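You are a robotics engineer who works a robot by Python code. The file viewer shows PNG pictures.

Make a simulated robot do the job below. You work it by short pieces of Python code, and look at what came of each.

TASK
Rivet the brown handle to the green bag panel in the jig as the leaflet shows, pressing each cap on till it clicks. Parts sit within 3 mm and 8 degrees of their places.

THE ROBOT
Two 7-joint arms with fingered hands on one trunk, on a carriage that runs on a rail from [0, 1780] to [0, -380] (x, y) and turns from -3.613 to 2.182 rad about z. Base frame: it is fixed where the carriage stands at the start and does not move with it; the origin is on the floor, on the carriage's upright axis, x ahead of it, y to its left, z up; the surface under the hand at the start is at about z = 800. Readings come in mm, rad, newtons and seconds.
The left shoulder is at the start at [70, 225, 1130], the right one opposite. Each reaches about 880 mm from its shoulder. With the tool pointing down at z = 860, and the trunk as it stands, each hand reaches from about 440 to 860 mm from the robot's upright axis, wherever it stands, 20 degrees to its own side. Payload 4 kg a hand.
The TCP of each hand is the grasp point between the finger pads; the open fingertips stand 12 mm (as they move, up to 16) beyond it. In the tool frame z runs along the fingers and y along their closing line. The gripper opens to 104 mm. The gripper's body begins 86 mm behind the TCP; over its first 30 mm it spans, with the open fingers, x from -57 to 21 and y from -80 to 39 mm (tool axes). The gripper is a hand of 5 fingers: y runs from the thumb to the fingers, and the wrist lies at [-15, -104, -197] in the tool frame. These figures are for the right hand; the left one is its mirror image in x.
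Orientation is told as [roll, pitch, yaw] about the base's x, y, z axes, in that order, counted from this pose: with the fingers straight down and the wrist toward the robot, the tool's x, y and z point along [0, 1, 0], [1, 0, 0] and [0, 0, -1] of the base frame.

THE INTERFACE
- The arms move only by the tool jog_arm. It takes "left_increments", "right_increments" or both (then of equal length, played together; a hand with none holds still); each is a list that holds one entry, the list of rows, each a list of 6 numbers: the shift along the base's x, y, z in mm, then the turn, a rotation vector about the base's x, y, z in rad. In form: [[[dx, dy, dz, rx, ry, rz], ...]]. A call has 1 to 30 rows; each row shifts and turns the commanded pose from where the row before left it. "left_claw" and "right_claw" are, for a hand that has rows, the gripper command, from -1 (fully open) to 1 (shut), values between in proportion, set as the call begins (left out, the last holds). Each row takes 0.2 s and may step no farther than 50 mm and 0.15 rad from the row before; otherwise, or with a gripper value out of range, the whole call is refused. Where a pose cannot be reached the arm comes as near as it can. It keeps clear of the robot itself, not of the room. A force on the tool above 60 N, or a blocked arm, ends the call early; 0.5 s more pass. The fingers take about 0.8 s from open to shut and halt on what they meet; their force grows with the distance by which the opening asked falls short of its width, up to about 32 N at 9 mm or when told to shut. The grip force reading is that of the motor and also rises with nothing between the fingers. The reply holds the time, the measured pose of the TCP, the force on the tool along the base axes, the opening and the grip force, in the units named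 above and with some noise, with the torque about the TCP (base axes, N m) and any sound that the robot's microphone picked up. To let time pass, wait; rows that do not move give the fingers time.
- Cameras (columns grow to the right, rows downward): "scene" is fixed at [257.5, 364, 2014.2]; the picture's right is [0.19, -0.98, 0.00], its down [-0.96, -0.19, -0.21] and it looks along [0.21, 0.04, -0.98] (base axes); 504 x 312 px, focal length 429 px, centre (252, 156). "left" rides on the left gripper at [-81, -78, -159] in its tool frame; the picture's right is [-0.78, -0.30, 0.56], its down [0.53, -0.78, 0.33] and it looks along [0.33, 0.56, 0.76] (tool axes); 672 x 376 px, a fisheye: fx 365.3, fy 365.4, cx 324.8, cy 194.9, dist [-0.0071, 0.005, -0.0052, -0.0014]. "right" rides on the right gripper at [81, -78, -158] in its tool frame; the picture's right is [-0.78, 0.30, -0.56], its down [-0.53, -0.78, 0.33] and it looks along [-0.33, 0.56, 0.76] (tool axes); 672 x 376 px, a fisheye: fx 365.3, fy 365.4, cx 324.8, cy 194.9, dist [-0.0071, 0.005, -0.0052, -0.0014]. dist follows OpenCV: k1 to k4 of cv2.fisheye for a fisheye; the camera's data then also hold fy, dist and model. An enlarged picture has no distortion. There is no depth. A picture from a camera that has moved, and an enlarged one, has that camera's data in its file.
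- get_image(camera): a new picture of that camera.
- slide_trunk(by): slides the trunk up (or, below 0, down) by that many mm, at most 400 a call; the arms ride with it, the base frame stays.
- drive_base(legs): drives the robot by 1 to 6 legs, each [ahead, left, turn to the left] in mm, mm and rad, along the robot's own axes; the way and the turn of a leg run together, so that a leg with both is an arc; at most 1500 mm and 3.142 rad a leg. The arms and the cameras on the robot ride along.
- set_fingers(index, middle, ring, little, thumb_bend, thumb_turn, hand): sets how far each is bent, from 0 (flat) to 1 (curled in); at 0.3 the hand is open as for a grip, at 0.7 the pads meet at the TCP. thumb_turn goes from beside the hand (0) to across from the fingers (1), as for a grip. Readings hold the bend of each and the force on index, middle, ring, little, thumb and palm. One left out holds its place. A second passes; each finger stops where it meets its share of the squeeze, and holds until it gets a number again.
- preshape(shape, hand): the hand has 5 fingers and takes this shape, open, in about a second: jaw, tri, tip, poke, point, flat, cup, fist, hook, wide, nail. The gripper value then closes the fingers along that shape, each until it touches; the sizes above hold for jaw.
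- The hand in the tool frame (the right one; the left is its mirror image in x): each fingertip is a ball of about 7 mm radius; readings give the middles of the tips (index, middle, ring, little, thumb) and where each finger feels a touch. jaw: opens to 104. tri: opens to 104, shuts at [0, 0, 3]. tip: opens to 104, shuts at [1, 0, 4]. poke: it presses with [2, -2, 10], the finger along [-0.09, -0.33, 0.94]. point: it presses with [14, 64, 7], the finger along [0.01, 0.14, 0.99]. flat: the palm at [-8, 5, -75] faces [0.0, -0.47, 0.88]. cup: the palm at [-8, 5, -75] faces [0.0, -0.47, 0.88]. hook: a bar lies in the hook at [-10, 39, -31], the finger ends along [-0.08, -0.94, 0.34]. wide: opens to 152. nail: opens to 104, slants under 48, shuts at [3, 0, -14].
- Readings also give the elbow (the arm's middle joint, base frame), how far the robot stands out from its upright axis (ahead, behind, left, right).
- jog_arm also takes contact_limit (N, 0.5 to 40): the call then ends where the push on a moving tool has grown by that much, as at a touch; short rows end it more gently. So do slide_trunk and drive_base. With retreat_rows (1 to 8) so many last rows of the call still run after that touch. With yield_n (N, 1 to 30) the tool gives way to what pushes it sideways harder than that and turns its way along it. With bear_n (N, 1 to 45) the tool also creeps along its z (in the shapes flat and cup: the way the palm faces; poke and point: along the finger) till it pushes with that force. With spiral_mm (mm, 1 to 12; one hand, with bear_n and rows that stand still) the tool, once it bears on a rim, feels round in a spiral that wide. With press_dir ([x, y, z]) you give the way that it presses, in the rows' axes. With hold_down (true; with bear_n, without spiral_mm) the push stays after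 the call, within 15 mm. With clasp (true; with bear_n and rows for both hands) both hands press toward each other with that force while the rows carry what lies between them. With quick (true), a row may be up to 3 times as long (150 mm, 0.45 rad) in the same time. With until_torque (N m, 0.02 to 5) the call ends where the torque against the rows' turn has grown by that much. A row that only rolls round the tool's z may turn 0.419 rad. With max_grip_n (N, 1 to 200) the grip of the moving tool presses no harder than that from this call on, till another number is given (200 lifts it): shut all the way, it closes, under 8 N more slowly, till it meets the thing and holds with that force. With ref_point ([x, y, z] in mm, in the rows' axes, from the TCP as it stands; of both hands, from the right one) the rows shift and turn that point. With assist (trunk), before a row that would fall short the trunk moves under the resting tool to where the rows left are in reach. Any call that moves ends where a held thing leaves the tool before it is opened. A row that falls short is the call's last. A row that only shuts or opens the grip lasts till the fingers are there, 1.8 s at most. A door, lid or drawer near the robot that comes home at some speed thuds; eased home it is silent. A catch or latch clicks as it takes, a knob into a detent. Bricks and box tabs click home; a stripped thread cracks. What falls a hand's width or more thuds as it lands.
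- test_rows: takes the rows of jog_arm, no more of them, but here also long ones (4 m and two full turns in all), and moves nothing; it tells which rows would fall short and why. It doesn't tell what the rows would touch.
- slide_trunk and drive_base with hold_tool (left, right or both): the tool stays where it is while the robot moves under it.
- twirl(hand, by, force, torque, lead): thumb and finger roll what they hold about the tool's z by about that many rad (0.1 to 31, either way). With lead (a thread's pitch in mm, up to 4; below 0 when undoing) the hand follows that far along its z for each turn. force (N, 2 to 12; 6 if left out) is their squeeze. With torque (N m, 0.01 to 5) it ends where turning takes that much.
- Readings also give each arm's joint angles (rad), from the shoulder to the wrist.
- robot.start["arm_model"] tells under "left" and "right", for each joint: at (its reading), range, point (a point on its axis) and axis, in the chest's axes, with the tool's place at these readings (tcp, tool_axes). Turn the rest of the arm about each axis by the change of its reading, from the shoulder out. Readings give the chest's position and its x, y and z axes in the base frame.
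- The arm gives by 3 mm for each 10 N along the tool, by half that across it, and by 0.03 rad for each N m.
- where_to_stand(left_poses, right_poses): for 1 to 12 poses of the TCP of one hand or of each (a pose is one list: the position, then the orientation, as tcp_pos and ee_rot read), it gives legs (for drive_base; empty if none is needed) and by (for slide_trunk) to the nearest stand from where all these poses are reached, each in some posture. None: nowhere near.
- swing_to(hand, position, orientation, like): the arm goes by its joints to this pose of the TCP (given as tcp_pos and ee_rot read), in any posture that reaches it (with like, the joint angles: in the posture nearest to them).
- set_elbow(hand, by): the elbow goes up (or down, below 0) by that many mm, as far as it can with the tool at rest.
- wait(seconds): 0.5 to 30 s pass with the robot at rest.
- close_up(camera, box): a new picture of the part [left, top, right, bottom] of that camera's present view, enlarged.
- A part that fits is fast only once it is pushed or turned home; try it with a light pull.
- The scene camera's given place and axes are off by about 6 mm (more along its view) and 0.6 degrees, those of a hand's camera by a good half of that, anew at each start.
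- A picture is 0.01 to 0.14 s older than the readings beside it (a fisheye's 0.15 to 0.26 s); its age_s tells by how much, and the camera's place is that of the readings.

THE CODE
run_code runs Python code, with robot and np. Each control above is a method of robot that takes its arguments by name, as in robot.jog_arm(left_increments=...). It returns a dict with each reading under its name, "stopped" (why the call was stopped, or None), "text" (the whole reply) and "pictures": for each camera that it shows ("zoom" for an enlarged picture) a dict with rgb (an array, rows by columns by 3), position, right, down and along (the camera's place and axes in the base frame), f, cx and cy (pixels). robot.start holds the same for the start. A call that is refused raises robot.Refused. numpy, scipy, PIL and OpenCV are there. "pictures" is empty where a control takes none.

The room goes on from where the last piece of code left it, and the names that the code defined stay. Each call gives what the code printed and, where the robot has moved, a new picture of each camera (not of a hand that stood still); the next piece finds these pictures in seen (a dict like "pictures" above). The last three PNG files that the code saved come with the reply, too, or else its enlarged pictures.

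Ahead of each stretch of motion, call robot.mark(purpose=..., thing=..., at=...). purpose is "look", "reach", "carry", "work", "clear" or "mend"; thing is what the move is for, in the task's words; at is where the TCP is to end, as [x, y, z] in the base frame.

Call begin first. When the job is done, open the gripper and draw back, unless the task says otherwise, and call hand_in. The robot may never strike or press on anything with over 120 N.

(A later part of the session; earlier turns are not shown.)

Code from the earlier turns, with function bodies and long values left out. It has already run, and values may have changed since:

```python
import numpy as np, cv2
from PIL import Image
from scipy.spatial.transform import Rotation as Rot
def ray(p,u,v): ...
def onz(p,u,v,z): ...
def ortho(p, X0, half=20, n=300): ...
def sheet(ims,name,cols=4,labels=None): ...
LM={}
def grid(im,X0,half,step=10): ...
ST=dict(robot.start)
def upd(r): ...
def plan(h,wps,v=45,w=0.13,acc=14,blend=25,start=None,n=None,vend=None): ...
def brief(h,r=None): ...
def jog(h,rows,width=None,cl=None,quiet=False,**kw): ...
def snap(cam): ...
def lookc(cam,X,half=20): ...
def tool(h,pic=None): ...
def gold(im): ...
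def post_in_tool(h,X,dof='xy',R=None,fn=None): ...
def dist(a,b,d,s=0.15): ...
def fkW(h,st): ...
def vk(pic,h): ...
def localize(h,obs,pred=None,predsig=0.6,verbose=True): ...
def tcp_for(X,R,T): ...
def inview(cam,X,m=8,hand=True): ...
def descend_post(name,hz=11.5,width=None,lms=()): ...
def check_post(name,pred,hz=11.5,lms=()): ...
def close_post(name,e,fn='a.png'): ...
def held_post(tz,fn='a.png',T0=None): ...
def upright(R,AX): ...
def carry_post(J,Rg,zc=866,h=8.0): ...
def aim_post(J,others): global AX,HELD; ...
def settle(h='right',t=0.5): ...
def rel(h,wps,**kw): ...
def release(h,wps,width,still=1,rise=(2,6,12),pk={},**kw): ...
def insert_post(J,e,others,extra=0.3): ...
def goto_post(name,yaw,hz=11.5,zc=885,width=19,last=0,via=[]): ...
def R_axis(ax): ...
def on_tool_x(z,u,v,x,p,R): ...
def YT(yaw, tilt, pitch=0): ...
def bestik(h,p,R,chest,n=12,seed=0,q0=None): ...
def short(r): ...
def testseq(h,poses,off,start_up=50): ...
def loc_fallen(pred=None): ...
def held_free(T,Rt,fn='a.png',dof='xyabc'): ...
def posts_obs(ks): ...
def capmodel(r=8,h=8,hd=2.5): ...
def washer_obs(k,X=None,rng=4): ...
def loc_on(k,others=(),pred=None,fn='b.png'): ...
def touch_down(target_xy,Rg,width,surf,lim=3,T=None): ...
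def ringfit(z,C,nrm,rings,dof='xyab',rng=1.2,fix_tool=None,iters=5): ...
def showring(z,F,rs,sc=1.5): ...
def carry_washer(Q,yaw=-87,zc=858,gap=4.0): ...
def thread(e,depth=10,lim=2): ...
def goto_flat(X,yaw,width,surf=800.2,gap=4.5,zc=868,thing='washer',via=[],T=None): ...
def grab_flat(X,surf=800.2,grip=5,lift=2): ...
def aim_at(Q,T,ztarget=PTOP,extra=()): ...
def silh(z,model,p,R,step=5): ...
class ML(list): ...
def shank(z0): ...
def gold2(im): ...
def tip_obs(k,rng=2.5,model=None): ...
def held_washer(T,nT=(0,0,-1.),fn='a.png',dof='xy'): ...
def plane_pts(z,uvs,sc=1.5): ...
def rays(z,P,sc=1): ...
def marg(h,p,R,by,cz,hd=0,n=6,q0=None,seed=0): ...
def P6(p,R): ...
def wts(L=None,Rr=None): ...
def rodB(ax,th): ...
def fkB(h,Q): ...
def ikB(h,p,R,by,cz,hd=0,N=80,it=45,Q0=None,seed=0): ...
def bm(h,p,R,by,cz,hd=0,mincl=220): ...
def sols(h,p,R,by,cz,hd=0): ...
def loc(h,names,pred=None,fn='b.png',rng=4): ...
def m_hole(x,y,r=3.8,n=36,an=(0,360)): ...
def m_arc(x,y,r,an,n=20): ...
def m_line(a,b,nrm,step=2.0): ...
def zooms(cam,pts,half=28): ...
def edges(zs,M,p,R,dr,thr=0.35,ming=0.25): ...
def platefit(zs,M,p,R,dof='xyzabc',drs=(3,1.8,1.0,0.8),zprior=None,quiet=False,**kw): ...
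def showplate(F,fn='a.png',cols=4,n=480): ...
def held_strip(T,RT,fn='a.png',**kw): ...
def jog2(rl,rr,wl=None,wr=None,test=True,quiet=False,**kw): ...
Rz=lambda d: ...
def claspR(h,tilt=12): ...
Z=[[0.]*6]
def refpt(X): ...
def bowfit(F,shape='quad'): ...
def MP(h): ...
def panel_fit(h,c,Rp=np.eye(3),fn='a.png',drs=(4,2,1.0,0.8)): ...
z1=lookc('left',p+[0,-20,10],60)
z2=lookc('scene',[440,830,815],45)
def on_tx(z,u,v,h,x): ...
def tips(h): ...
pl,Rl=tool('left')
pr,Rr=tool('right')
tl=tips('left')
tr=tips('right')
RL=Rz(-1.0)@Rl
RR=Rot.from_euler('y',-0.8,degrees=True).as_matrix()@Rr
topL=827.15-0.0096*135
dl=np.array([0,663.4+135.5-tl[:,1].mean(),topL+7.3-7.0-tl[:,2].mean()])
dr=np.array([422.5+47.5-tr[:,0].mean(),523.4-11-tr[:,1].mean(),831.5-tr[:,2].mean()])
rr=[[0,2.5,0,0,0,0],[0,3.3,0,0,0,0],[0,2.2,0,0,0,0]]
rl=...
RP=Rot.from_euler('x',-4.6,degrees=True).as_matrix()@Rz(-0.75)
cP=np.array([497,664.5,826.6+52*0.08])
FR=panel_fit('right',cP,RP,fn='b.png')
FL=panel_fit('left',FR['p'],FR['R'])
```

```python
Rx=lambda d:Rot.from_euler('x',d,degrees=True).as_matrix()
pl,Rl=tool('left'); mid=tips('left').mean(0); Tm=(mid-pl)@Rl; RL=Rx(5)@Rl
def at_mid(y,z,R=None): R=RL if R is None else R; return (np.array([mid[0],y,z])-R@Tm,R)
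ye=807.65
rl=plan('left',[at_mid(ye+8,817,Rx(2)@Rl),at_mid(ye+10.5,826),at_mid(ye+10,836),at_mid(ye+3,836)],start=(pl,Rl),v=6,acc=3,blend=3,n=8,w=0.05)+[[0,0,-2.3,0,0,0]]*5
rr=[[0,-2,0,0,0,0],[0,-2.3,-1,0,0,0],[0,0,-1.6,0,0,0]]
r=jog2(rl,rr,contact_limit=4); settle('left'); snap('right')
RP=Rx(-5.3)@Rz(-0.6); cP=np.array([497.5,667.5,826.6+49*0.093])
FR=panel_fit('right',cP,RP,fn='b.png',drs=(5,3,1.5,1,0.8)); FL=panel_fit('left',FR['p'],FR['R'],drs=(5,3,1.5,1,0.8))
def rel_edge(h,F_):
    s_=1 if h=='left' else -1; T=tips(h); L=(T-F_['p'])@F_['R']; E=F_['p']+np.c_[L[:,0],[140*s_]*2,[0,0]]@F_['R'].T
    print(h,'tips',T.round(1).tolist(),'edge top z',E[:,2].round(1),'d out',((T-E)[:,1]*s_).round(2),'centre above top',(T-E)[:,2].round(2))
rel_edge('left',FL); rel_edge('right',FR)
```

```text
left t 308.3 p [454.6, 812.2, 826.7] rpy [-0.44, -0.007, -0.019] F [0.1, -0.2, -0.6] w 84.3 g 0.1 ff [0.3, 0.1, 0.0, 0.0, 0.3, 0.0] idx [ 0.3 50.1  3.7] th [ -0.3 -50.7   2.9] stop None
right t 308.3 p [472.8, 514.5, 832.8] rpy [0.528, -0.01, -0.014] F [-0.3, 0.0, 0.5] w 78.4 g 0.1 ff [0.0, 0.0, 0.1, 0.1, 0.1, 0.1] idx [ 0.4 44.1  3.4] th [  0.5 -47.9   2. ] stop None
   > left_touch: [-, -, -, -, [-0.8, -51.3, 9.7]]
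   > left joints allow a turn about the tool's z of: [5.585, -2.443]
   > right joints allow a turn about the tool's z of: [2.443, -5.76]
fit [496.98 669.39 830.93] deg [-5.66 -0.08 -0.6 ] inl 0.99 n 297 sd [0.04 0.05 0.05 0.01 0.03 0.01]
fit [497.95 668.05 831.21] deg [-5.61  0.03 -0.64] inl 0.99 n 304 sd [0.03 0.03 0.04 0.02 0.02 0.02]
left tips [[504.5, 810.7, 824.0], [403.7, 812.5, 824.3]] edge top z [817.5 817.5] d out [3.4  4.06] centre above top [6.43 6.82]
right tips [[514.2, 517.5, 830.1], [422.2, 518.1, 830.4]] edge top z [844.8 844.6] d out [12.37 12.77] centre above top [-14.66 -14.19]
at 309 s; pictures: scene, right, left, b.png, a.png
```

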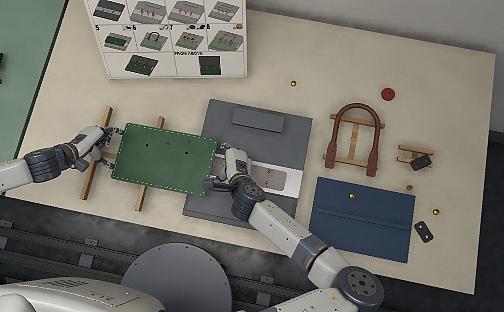

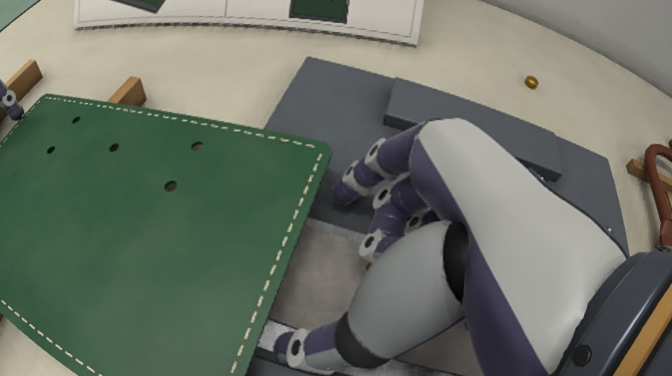

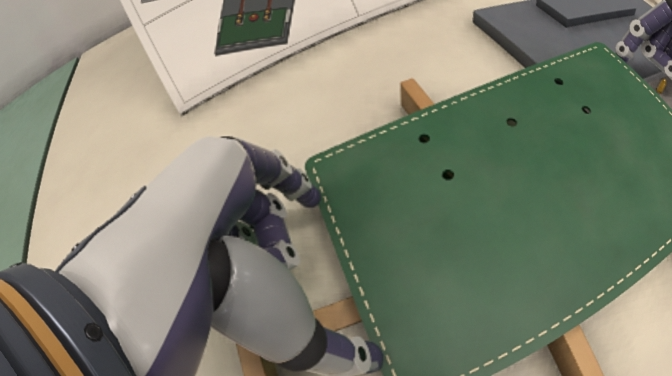

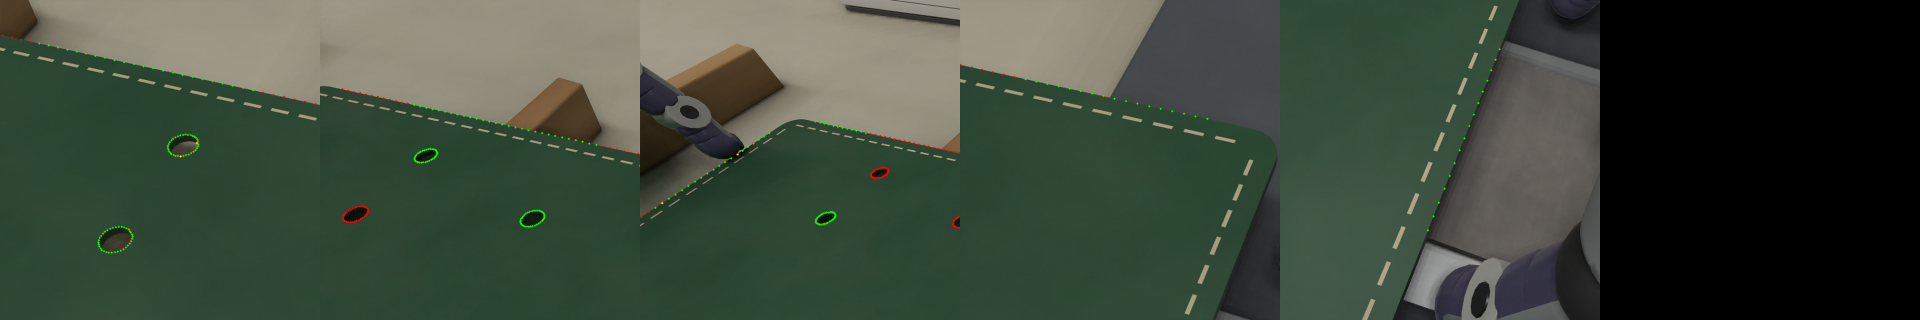

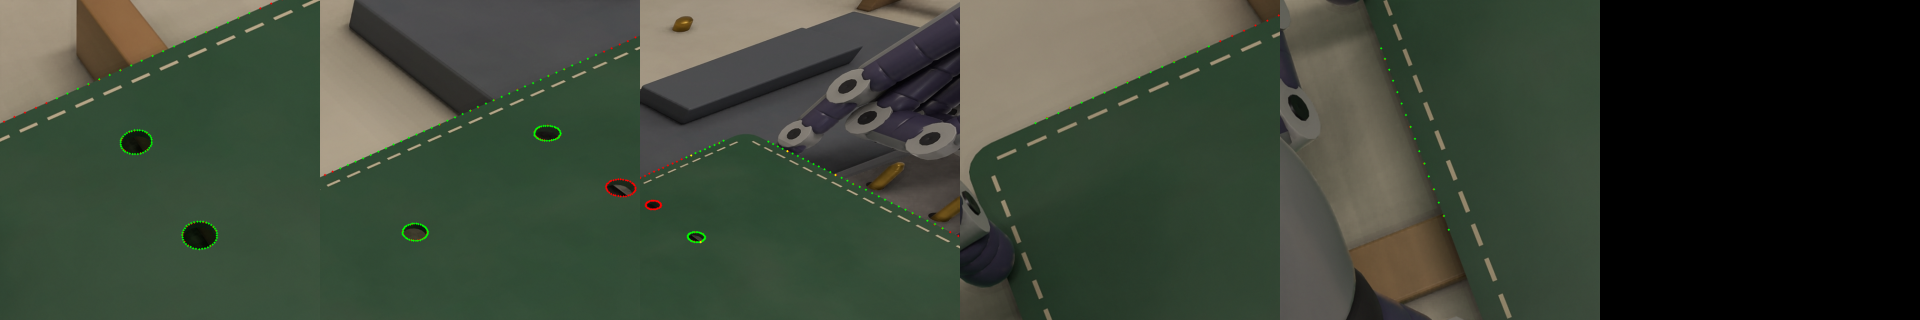

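```python
rr=[[0,3,0,0,0,0.004],[0,4,0,0,0,0.0045],[0,3,0,0,0,0]]
rl=Z*4+[[0,1.9,0.4,0,0,0],[0,1.5,-0.6,0,0,0],[0,1.0,-1.0,0,0,0],[0,0.1,-2.5,0,0,0],[0,-0.1,-2.5,0,0,0]]
r=jog2(rl,rr,contact_limit=4); settle('left'); snap('right')
FR=panel_fit('right',FR['p']+[0,0.5,-0.5],Rx(0.6)@FR['R'],fn='b.png',drs=(5,3,1.5,1,0.8)); FL=panel_fit('left',FR['p'],FR['R'],drs=(5,3,1.5,1,0.8))
rel_edge('left',FL); rel_edge('right',FR)
```

```text
left t 311.1 p [454.4, 818.4, 821.0] rpy [-0.44, -0.008, -0.02] F [0.8, 0.9, -0.4] w 87.2 g 0.1 ff [0.0, 0.0, 0.0, 0.0, 0.0, 0.0] idx [ 0.3 50.1  3.7] th [ -0.3 -50.7   2.9] stop None
right t 311.1 p [471.4, 524.6, 833.2] rpy [0.527, -0.012, -0.005] F [-0.2, -0.2, -0.6] w 78.4 g 0.2 ff [0.2, 0.1, 0.1, 0.0, 0.0, 0.0] idx [ 0.  45.9  3.9] th [  0.5 -47.9   2. ] stop None
   > left joints allow a turn about the tool's z of: [5.585, -2.443]
   > right joints allow a turn about the tool's z of: [2.443, -5.76]
fit [497.13 669.11 829.46] deg [-3.94 -0.1  -0.24] inl 0.99 n 299 sd [0.04 0.04 0.05 0.02 0.03 0.02]
fit [497.67 667.89 830.58] deg [-3.98  0.04 -0.31] inl 0.97 n 307 sd [0.03 0.03 0.04 0.02 0.02 0.02]
left tips [[505.0, 814.7, 818.3], [404.2, 816.5, 818.7]] edge top z [820.9 820.9] d out [7.17 8.4 ] centre above top [-2.52 -2.17]
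right tips [[516.3, 526.0, 829.6], [422.5, 525.9, 830.5]] edge top z [839.1 838.9] d out [3.32 3.86] centre above top [-9.5  -8.45]
at 312 s; pictures: scene, right, left, b.png, a.png
```

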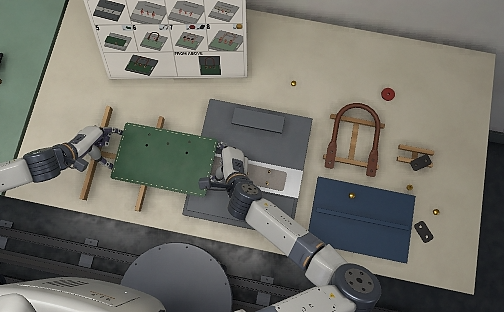

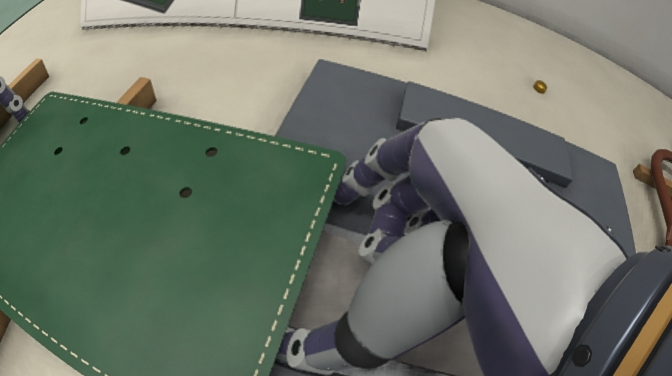

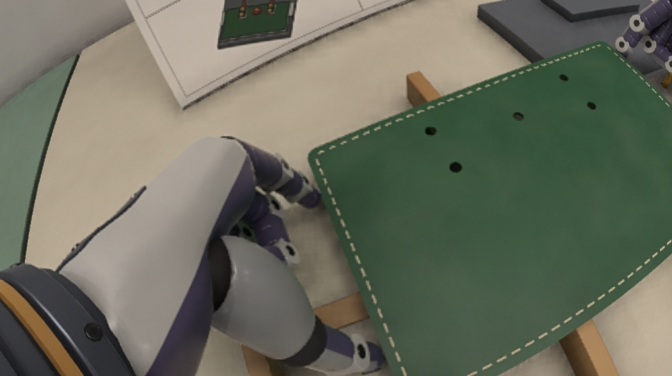

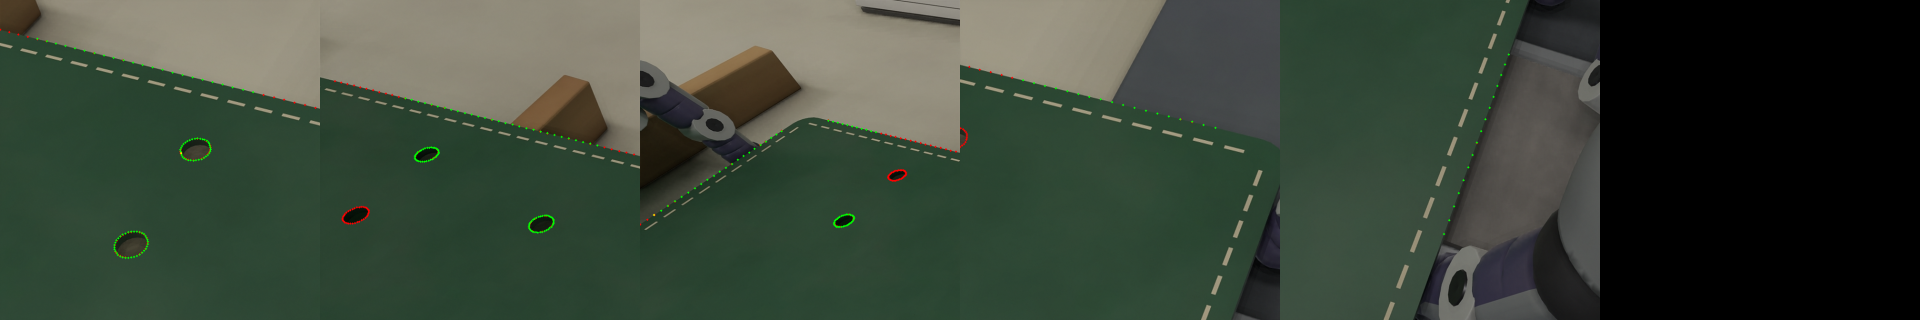

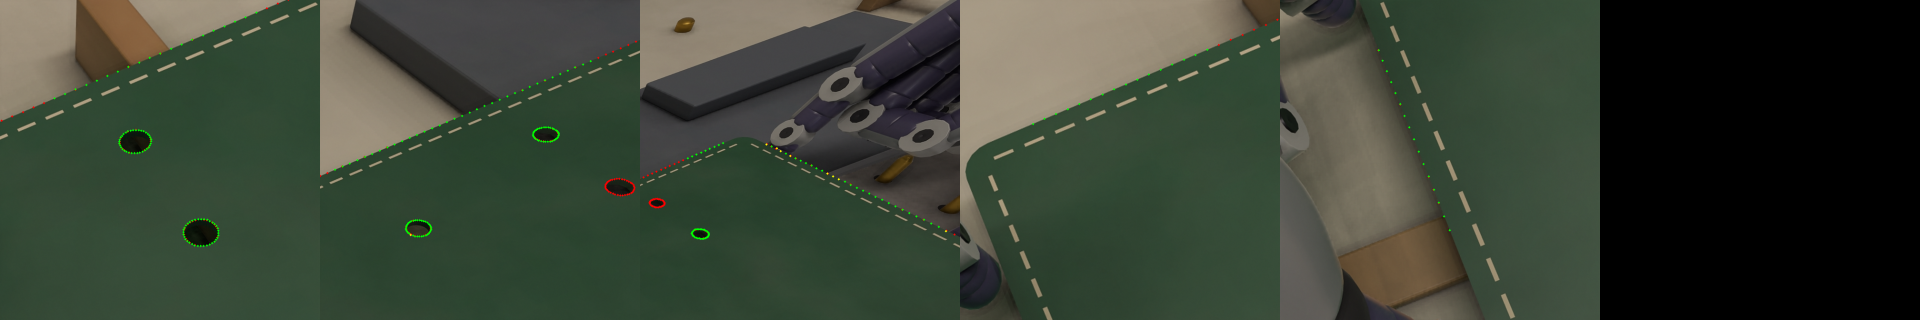

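```python
rl=[[0,-0.3,-3,0,0,0],[0,-1.3,-3,0,0,0],[0,-1.4,-2.7,0,0,0],[0,-1.4,0,0,0,0],[0,0,2,0,0,0],[0,0,4,0,0,0],[0,0,4,0,0,0]]
r=jog('left',rl,contact_limit=4); settle('left'); snap('right'); print(ST['left_finger forces'],ST['right_finger forces'],ST['left_mean force'],ST['right_mean force'])
def both(dp=(0,0,0),dR=np.eye(3),drs=(5,3,1.5,1,0.8)):
    global FR,FL
    FR=panel_fit('right',FR['p']+dp,dR@FR['R'],fn='b.png',drs=drs); FL=panel_fit('left',FR['p'],FR['R'],drs=drs)
    rel_edge('left',FL); rel_edge('right',FR)
both([0,0,5],Rx(2))
```

```text
left t 313.5 p [454.3, 813.4, 821.4] rpy [-0.44, -0.007, -0.017] F [0.0, 0.7, -2.0] w 86.4 g 0.1 ff [1.1, 0.0, 0.1, 0.1, 0.2, 0.1] idx [ 0.3 50.1  3.7] th [ -0.3 -50.7   2.9] stop None
   > left_touch: [[-5.5, 49.6, -3.3], -, -, -, [-6.7, -51.2, -2.2]]
   > right_touch: [[7.4, 47.2, -2.1], -, -, -, [2.6, -49.6, 0.9]]
   > left joints allow a turn about the tool's z of: [5.585, -2.443]
[1.4, 0.1, 0.0, 0.0, 0.4, 0.0] [0.8, 0.1, 0.0, 0.0, 1.5, 0.0] [0.28, 1.43, -0.72] [-0.62, -1.7, -0.39]
fit [496.9  668.48 834.29] deg [-2.23 -0.94 -0.14] inl 0.98 n 297 sd [0.03 0.03 0.04 0.01 0.03 0.01]
fit [497.91 668.34 833.52] deg [-2.17 -0.89 -0.17] inl 0.98 n 309 sd [0.03 0.03 0.04 0.01 0.02 0.02]
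left tips [[504.2, 811.1, 817.6], [403.4, 812.7, 817.9]] edge top z [828.3 826.7] d out [2.89 4.19] centre above top [-10.67  -8.86]
right tips [[516.2, 526.2, 829.4], [424.0, 525.6, 828.4]] edge top z [840.1 838.6] d out [2.3 3.1] centre above top [-10.67 -10.19]
at 314 s; pictures: scene, left, b.png, a.png
```

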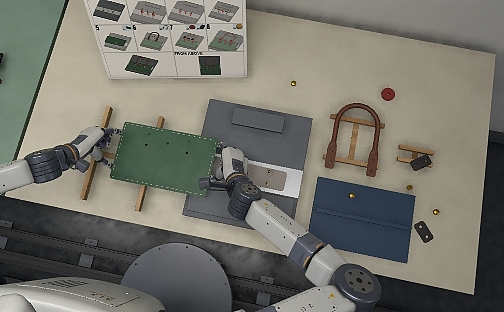

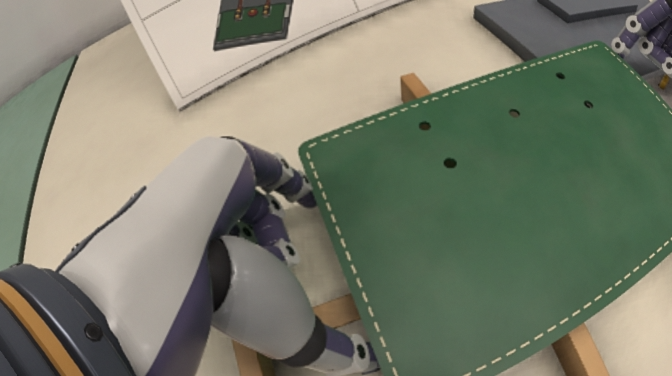

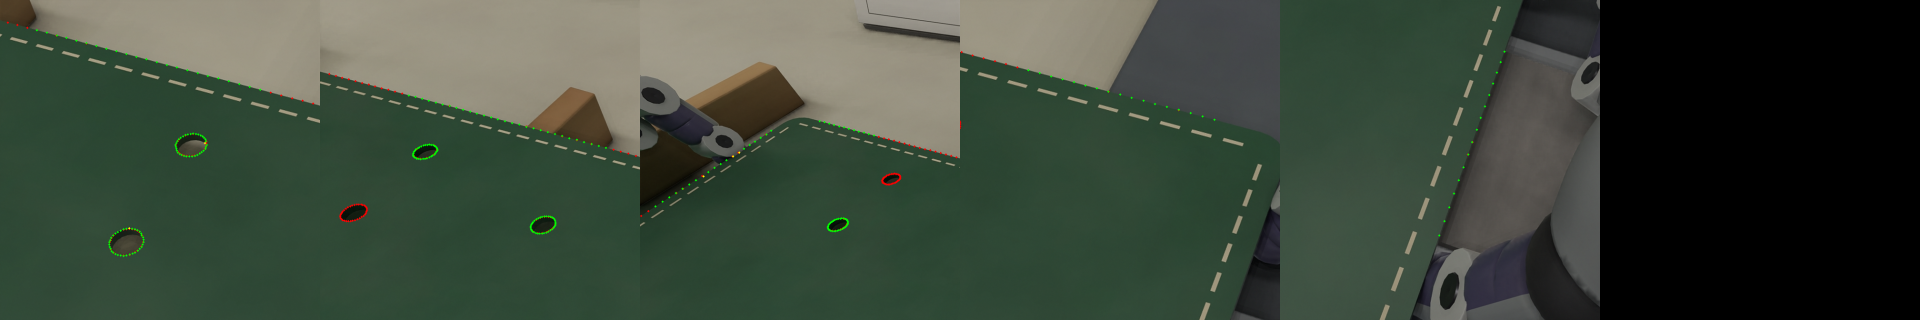

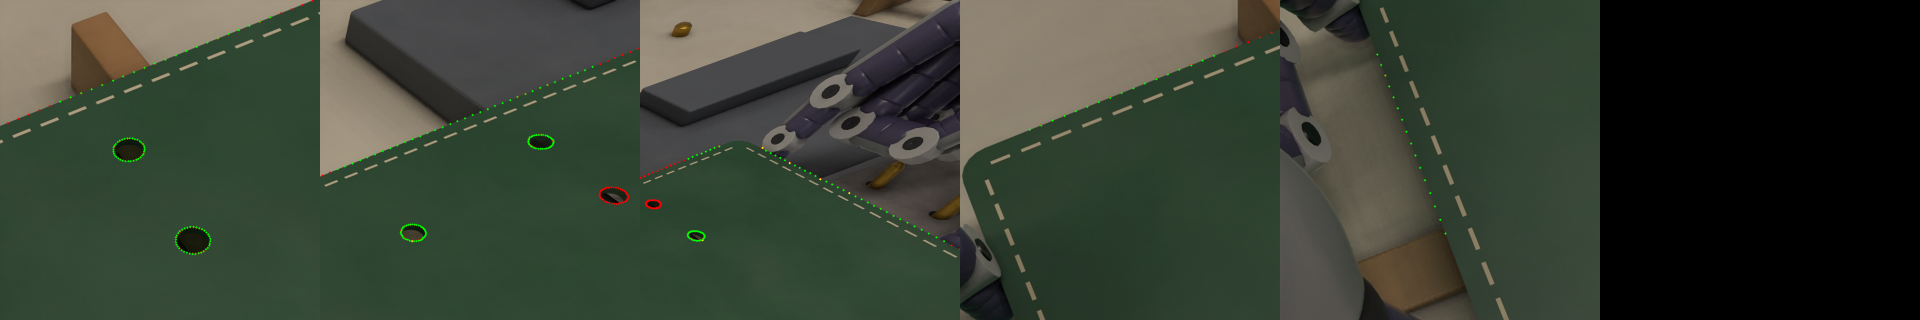

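```python
robot.mark(purpose='carry',thing='green panel',at=[434,284,836])
prof=np.array([1,2,2.6,2.6,2,1]); prof=prof/prof.sum()
r=jog2([[0,0,22.5*a,0,0,0] for a in prof],[[0,0,11*a,0,0,0] for a in prof],quiet=True); settle('left'); snap('right')
print(ST['left_finger forces'],ST['right_finger forces'],ST['left_mean force'],ST['right_mean force'])
both([0,0,16.5],Rx(2.25))
ok=FR['inl']>0.9 and FR['p'][2]>848.5 and min(ST['left_finger forces'][0]+ST['left_finger forces'][4],ST['right_finger forces'][0]+ST['right_finger forces'][4])>0.3
print(ok)
```

```text
[1.1, 0.1, 0.1, 0.0, 0.9, 0.1] [0.3, 0.0, 0.1, 0.0, 1.6, 0.1] [0.13, 2.16, 0.05] [-0.2, -1.93, -0.89]
fit [498.72 669.26 852.82] deg [-0.02 -0.89 -0.33] inl 0.95 n 294 sd [0.04 0.04 0.05 0.01 0.03 0.02]
fit [497.68 667.49 851.21] deg [-0.1  -0.74 -0.33] inl 0.96 n 308 sd [0.04 0.03 0.04 0.02 0.02 0.02]
left tips [[504.8, 810.9, 840.9], [403.5, 812.6, 841.2]] edge top z [851.1 849.8] d out [3.41 4.55] centre above top [-10.21  -8.54]
right tips [[517.3, 527.3, 841.6], [424.3, 527.4, 841.6]] edge top z [853.2 851.7] d out [1.81 2.25] centre above top [-11.57 -10.17]
True
at 316 s; pictures: scene, right, left, b.png, a.png
```

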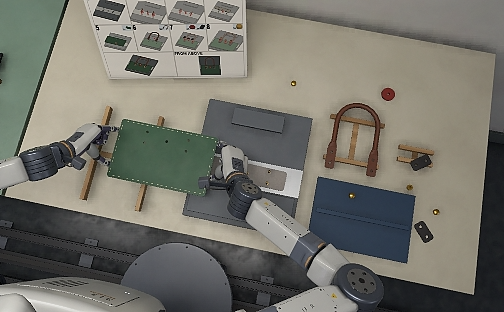

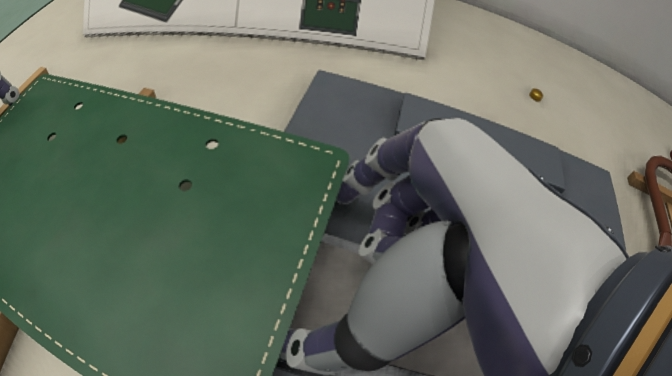

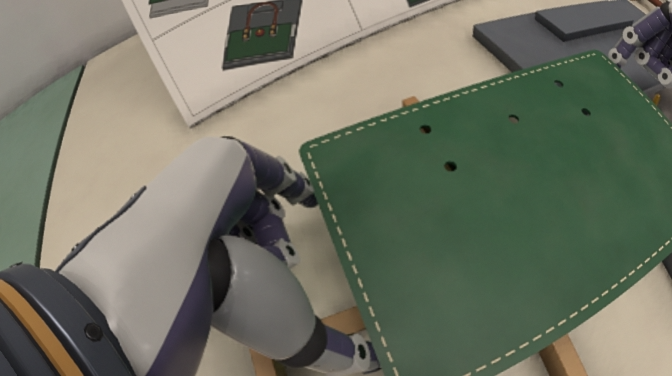

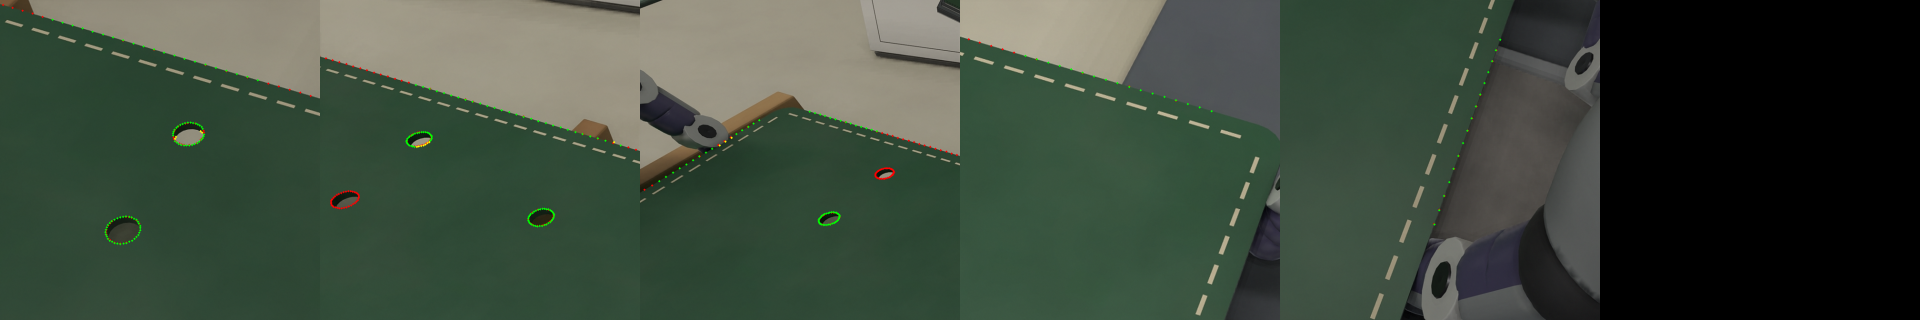

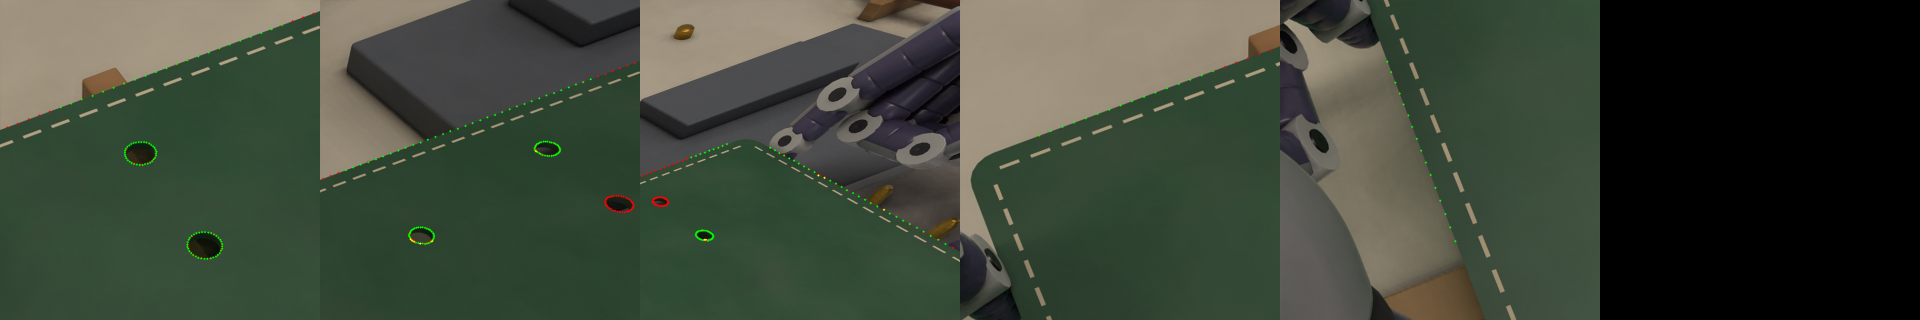

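```python
r=upd(robot.drive_base(legs=[[0,-238.4,0]],contact_limit=6)); brief('left');brief('right',r); print(ST['robot x, y, heading'],ST['chest position'])
settle('left'); snap('right'); print(ST['left_finger forces'],ST['right_finger forces'],ST['left_mean force'],ST['right_mean force'])
both([0,-238.4,-0.7],drs=(7,4,2,1,0.8))
zs=lookc('scene',[480,430,845],60); X0=np.array([480,430,852]); Image.fromarray(grid(ortho(zs,X0,100,1000),X0,100)).save('c.png')
```

```text
left t 322.4 p [454.5, 573.9, 844.8] rpy [-0.439, -0.003, -0.014] F [1.0, 1.9, 0.2] w 83.2 g 0.0 ff [1.2, 0.0, 0.0, 0.1, 0.8, 0.0] idx [-0.5 48.3  4.1] th [ -0.3 -50.7   2.9] stop None
right t 322.4 p [470.6, 284.4, 845.1] rpy [0.527, -0.011, 0.0] F [0.0, -0.8, -1.5] w 77.4 g 0.0 ff [0.7, 0.0, 0.1, 0.1, 1.2, 0.1] idx [ 0.  45.9  3.9] th [  0.3 -47.1   3. ] stop None
   > left_touch: [[-7.6, 50.3, -3.7], -, -, -, [-6.9, -51.6, -2.6]]
   > right_touch: [[7.0, 46.7, -4.9], -, -, -, [6.9, -47.6, -3.7]]
[3.8, 395.8, -0.002] [0.1, 395.3, 1293.4]
[0.8, 0.0, 0.0, 0.0, 0.8, 0.1] [0.4, 0.0, 0.0, 0.1, 1.0, 0.0] [0.22, 1.5, -0.14] [-0.28, -1.44, -0.51]
fit [497.04 429.13 853.54] deg [ 0.02 -1.14 -0.32] inl 0.94 n 295 sd [0.03 0.03 0.04 0.01 0.03 0.01]
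fit [497.25 429.21 853.98] deg [ 0.   -1.1  -0.29] inl 0.98 n 309 sd [0.04 0.03 0.04 0.01 0.02 0.02]
left tips [[503.8, 571.8, 842.8], [403.0, 573.9, 842.8]] edge top z [854.1 852.2] d out [2.64 4.23] centre above top [-11.33  -9.32]
right tips [[516.7, 286.9, 840.8], [423.6, 287.7, 841.6]] edge top z [853.9 852. ] d out [2.11 1.87] centre above top [-13.09 -10.47]
at 323 s; pictures: scene, right, left, b.png, a.png, c.png
```

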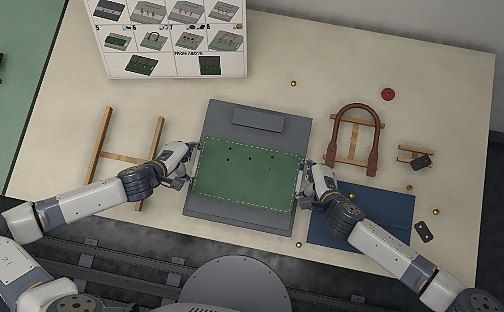

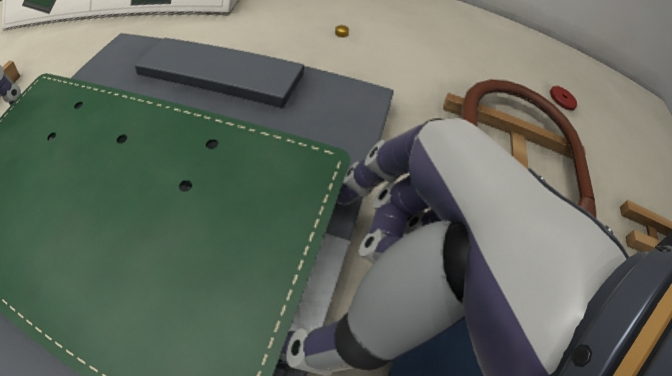

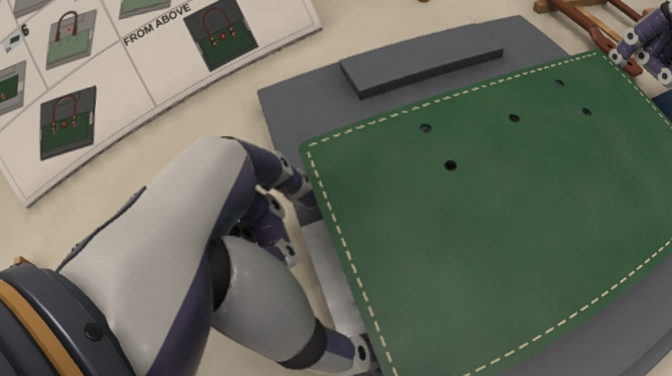

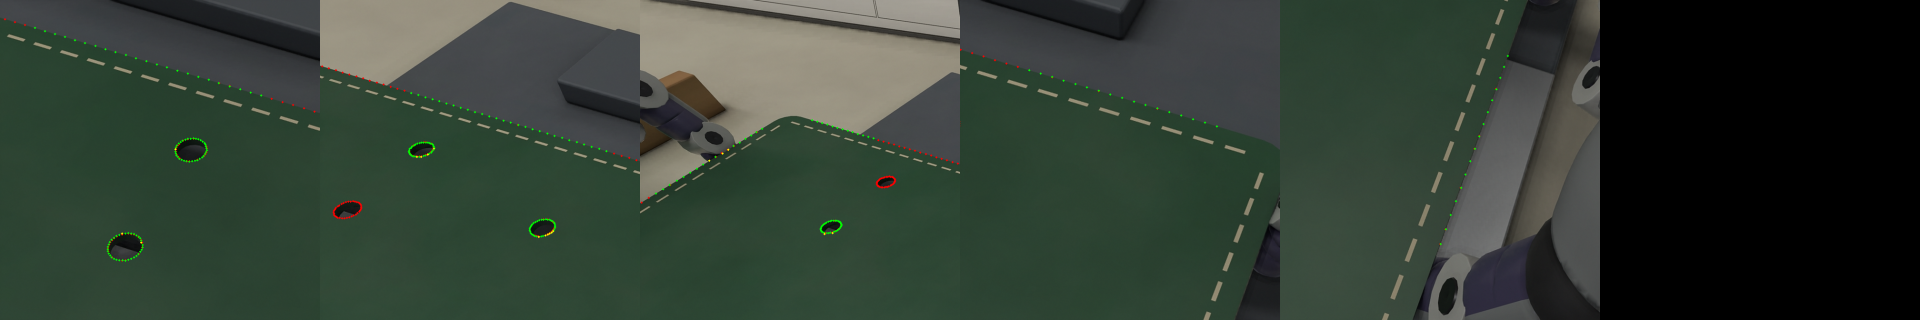

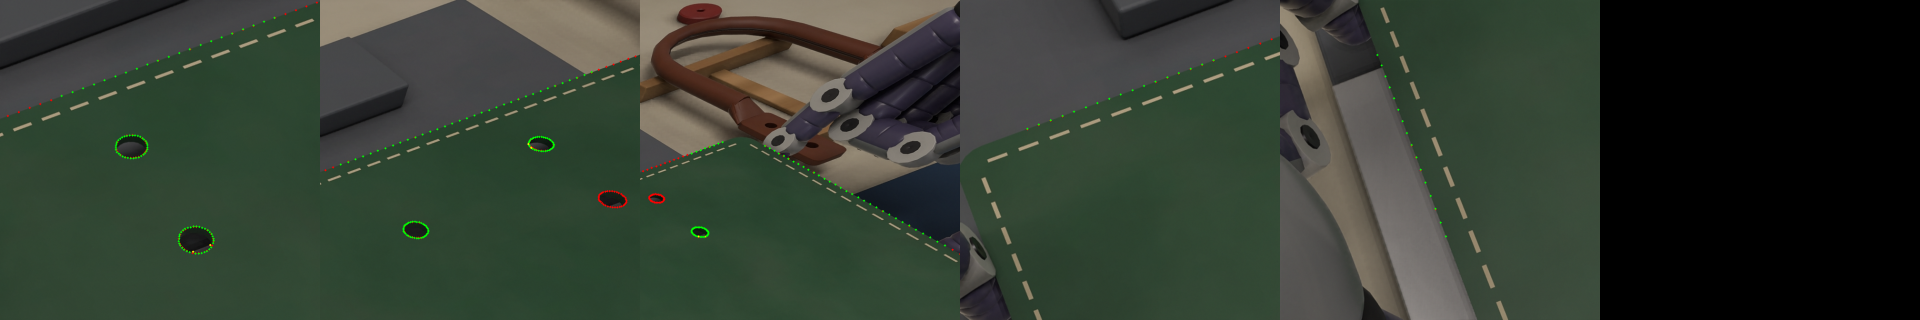

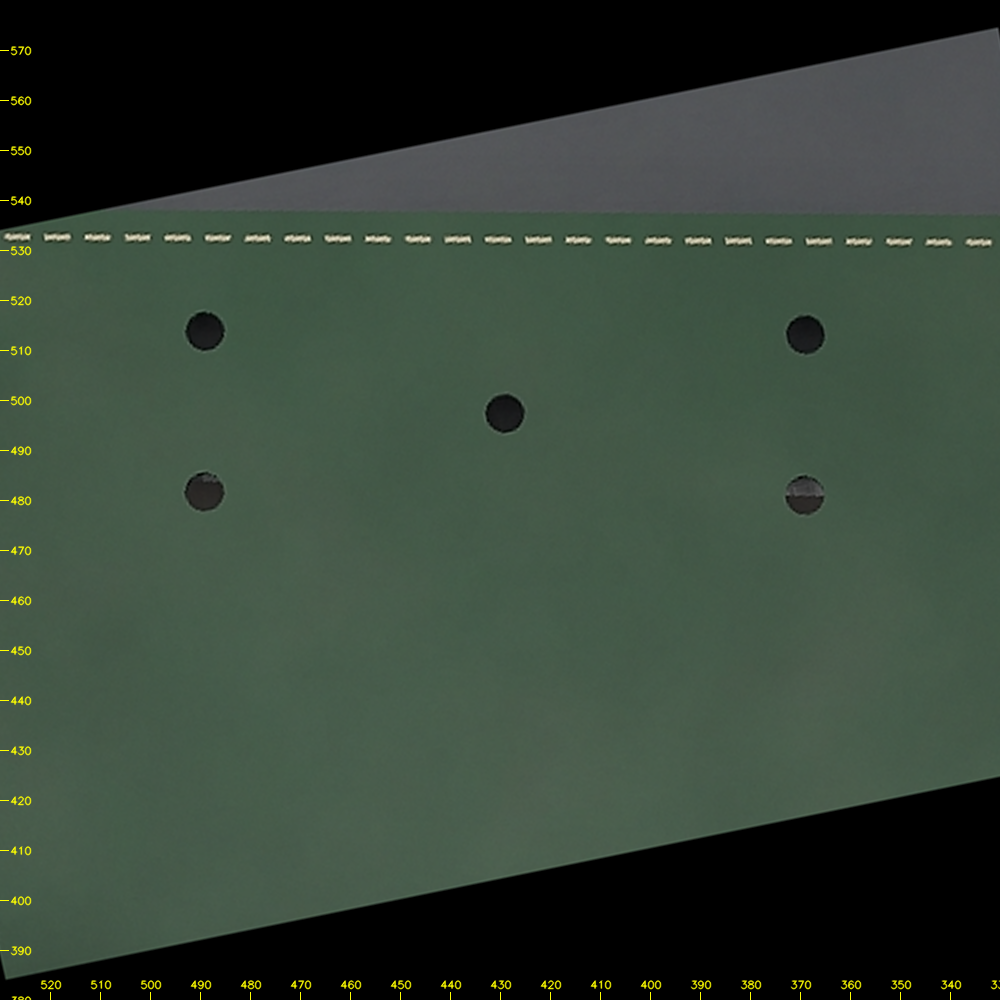

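```python
def rigid_rows(c0,dp,rv,prof):
    prof=np.array(prof,float); u=np.r_[0,np.cumsum(prof)]/prof.sum(); out=[]
    for h in('left','right'):
        p=np.array(ST[h+'_tcp_pos']); P=[c0+np.array(dp)*s_+Rot.from_rotvec(np.array(rv)*s_).apply(p-c0) for s_ in u]
        out.append([list(np.r_[P[i+1]-P[i],np.array(rv)*(u[i+1]-u[i])]) for i in range(len(prof))])
    return out
c0=np.array([497.3,429.1,853.7]); c1=np.array([459.4,429.7,847.7])
rl,rr=rigid_rows(c0,c1-c0,np.radians([0,3.7,0.45]),[1,2.5,4,5,5,5,4,2.5,1])
r=jog2(rl,rr,quiet=True,contact_limit=4); settle('left'); snap('right'); print(ST['stopped'],ST['left_finger forces'],ST['right_finger forces'],ST['left_mean force'],ST['right_mean force'])
both(c1-c0,Rot.from_rotvec(np.radians([0,3.7,0.45])).as_matrix())
def holes_scene(zc,fn='c.png',names=('Q1','Q2','Q3','Q4','Q5'),half=7):
    ims=[]
    for k in names:
        X=np.r_[LM[k][:2],zc]; zq=lookc('scene',X,20); ims.append(grid(ortho(zq,X,half,380),X,half,2))
    sheet(ims,fn,5,list(names))
holes_scene(840.4)
```

```text
None [1.0, 0.1, 0.1, 0.2, 1.0, 0.0] [0.5, 0.0, 0.0, 0.1, 1.3, 0.1] [0.2, 1.81, -0.18] [-0.24, -2.02, -0.25]
fit [459.54 430.8  847.32] deg [-0.23  2.34  0.21] inl 0.98 n 294 sd [0.03 0.03 0.04 0.01 0.03 0.01]
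fit [460.22 429.63 846.98] deg [-0.16  2.54  0.23] inl 0.96 n 309 sd [0.03 0.03 0.05 0.02 0.02 0.02]
left tips [[465.1, 573.2, 835.2], [364.0, 573.6, 840.9]] edge top z [846.3 850.8] d out [3.54 4.3 ] centre above top [-11.15  -9.87]
right tips [[478.7, 288.8, 835.2], [386.8, 288.8, 840.4]] edge top z [847.1 850.9] d out [2.07 1.71] centre above top [-11.87 -10.41]
at 326 s; pictures: scene, right, left, b.png, a.png, c.png
```

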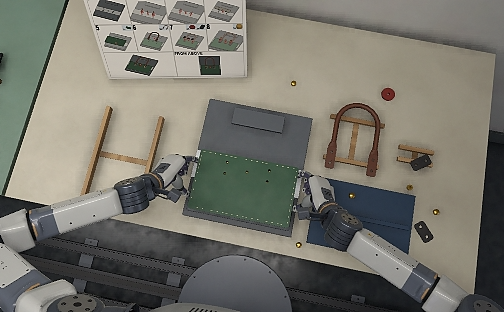

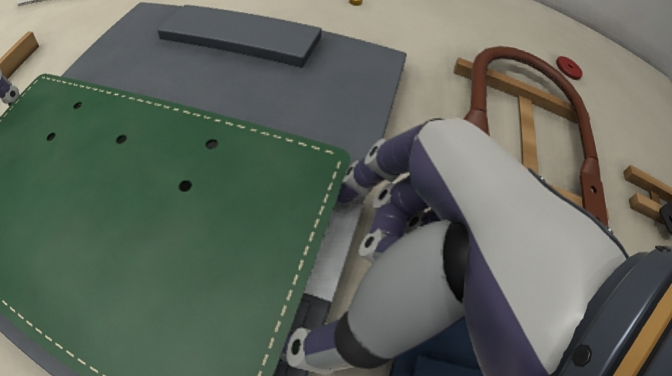

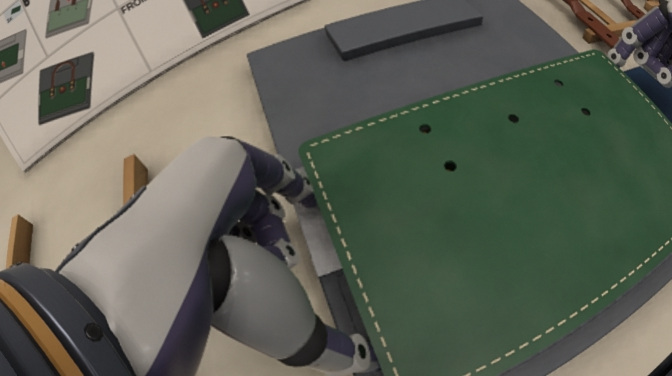

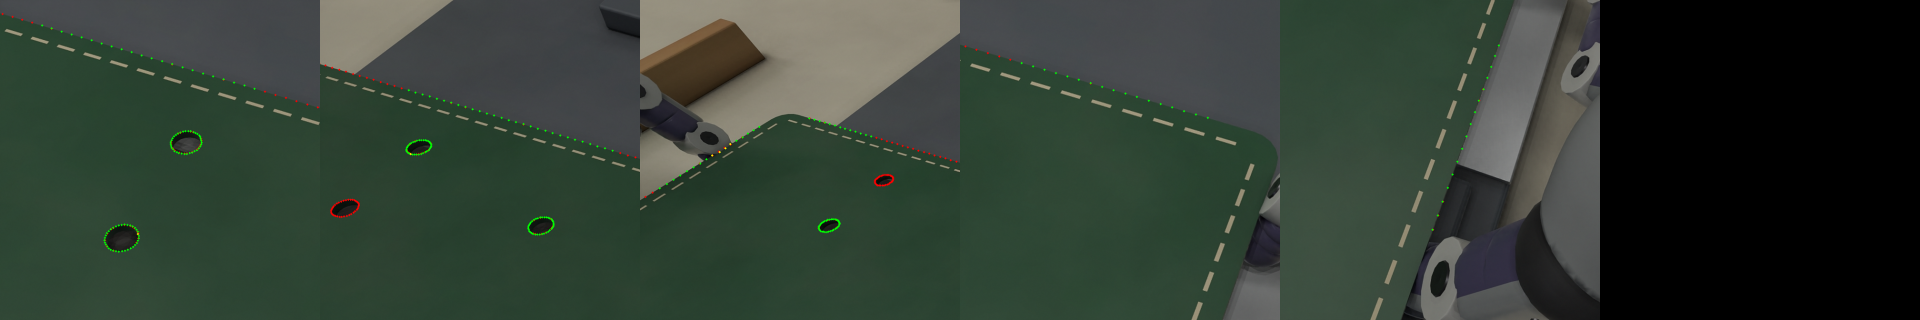

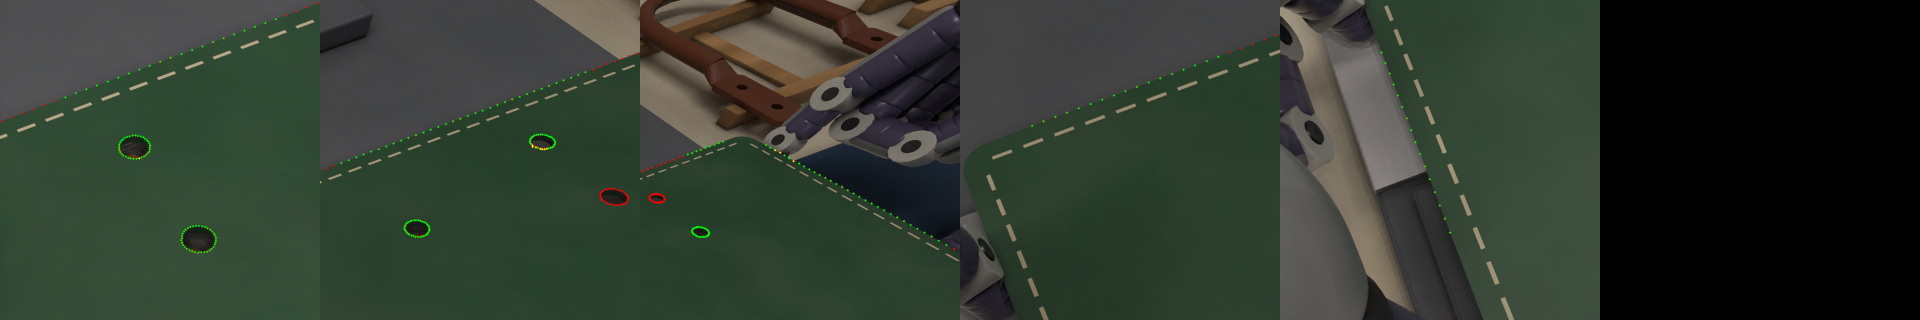

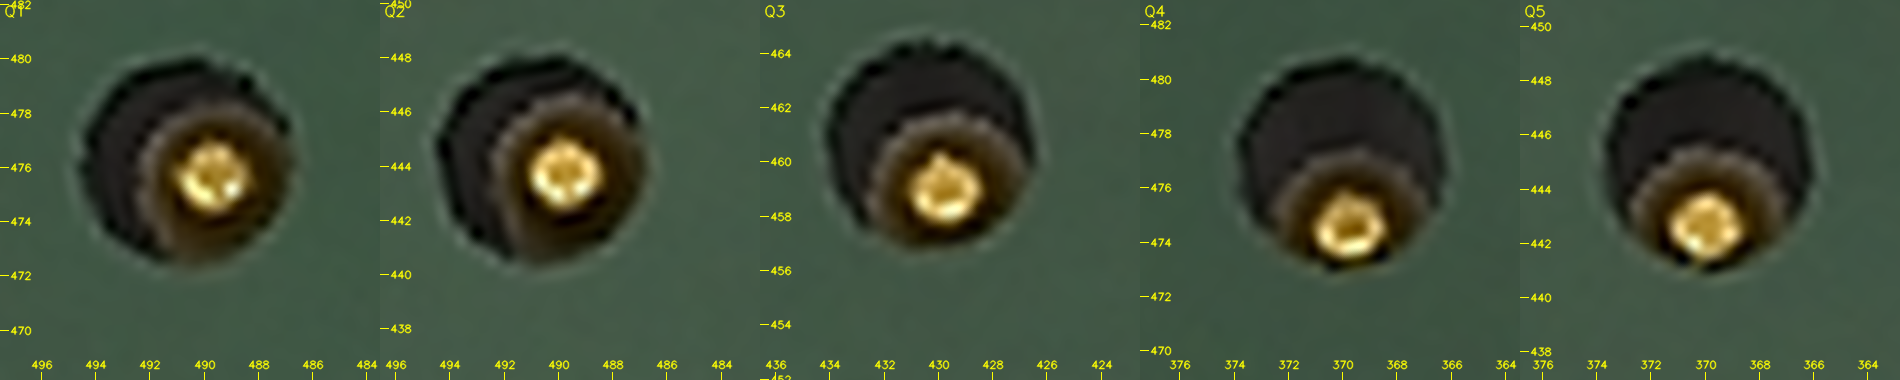

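```python
c0=np.array([459.5,430,847.1])
a,b=rigid_rows(c0,[-0.35,-0.25,-1.6],np.radians([0,0.8,-0.8]),[1,1]); dn=[[0,0,-1.25,0,0,0]]*4
r=jog2(a+dn,b+dn,quiet=True,contact_limit=2.5); settle('left'); snap('right'); print(ST['stopped'],ST['left_finger forces'],ST['right_finger forces'],ST['left_mean force'],ST['right_mean force'])
both([0,0,-6.5],Rot.from_rotvec(np.radians([0,0.8,-0.8])).as_matrix())
holes_scene(840.4)
```

```text
None [1.0, 0.0, 0.0, 0.1, 0.9, 0.1] [0.7, 0.0, 0.0, 0.0, 2.1, 0.1] [-0.07, 1.51, -0.54] [-0.24, -1.73, 1.51]
fit [459.21 429.45 840.35] deg [-0.36  3.45 -0.62] inl 0.98 n 295 sd [0.03 0.03 0.04 0.01 0.03 0.01]
fit [458.84 428.18 841.52] deg [-0.37  3.4  -0.64] inl 0.97 n 308 sd [0.03 0.03 0.05 0.02 0.02 0.01]
left tips [[465.5, 571.7, 828.9], [364.8, 574.2, 836.8]] edge top z [840.2 846.2] d out [3.6  4.94] centre above top [-11.36  -9.38]
right tips [[477.1, 288.5, 827.7], [384.2, 287.2, 835.1]] edge top z [840.1 845.7] d out [0.75 3.07] centre above top [-12.42 -10.6 ]
at 328 s; pictures: scene, right, left, b.png, a.png, c.png
```

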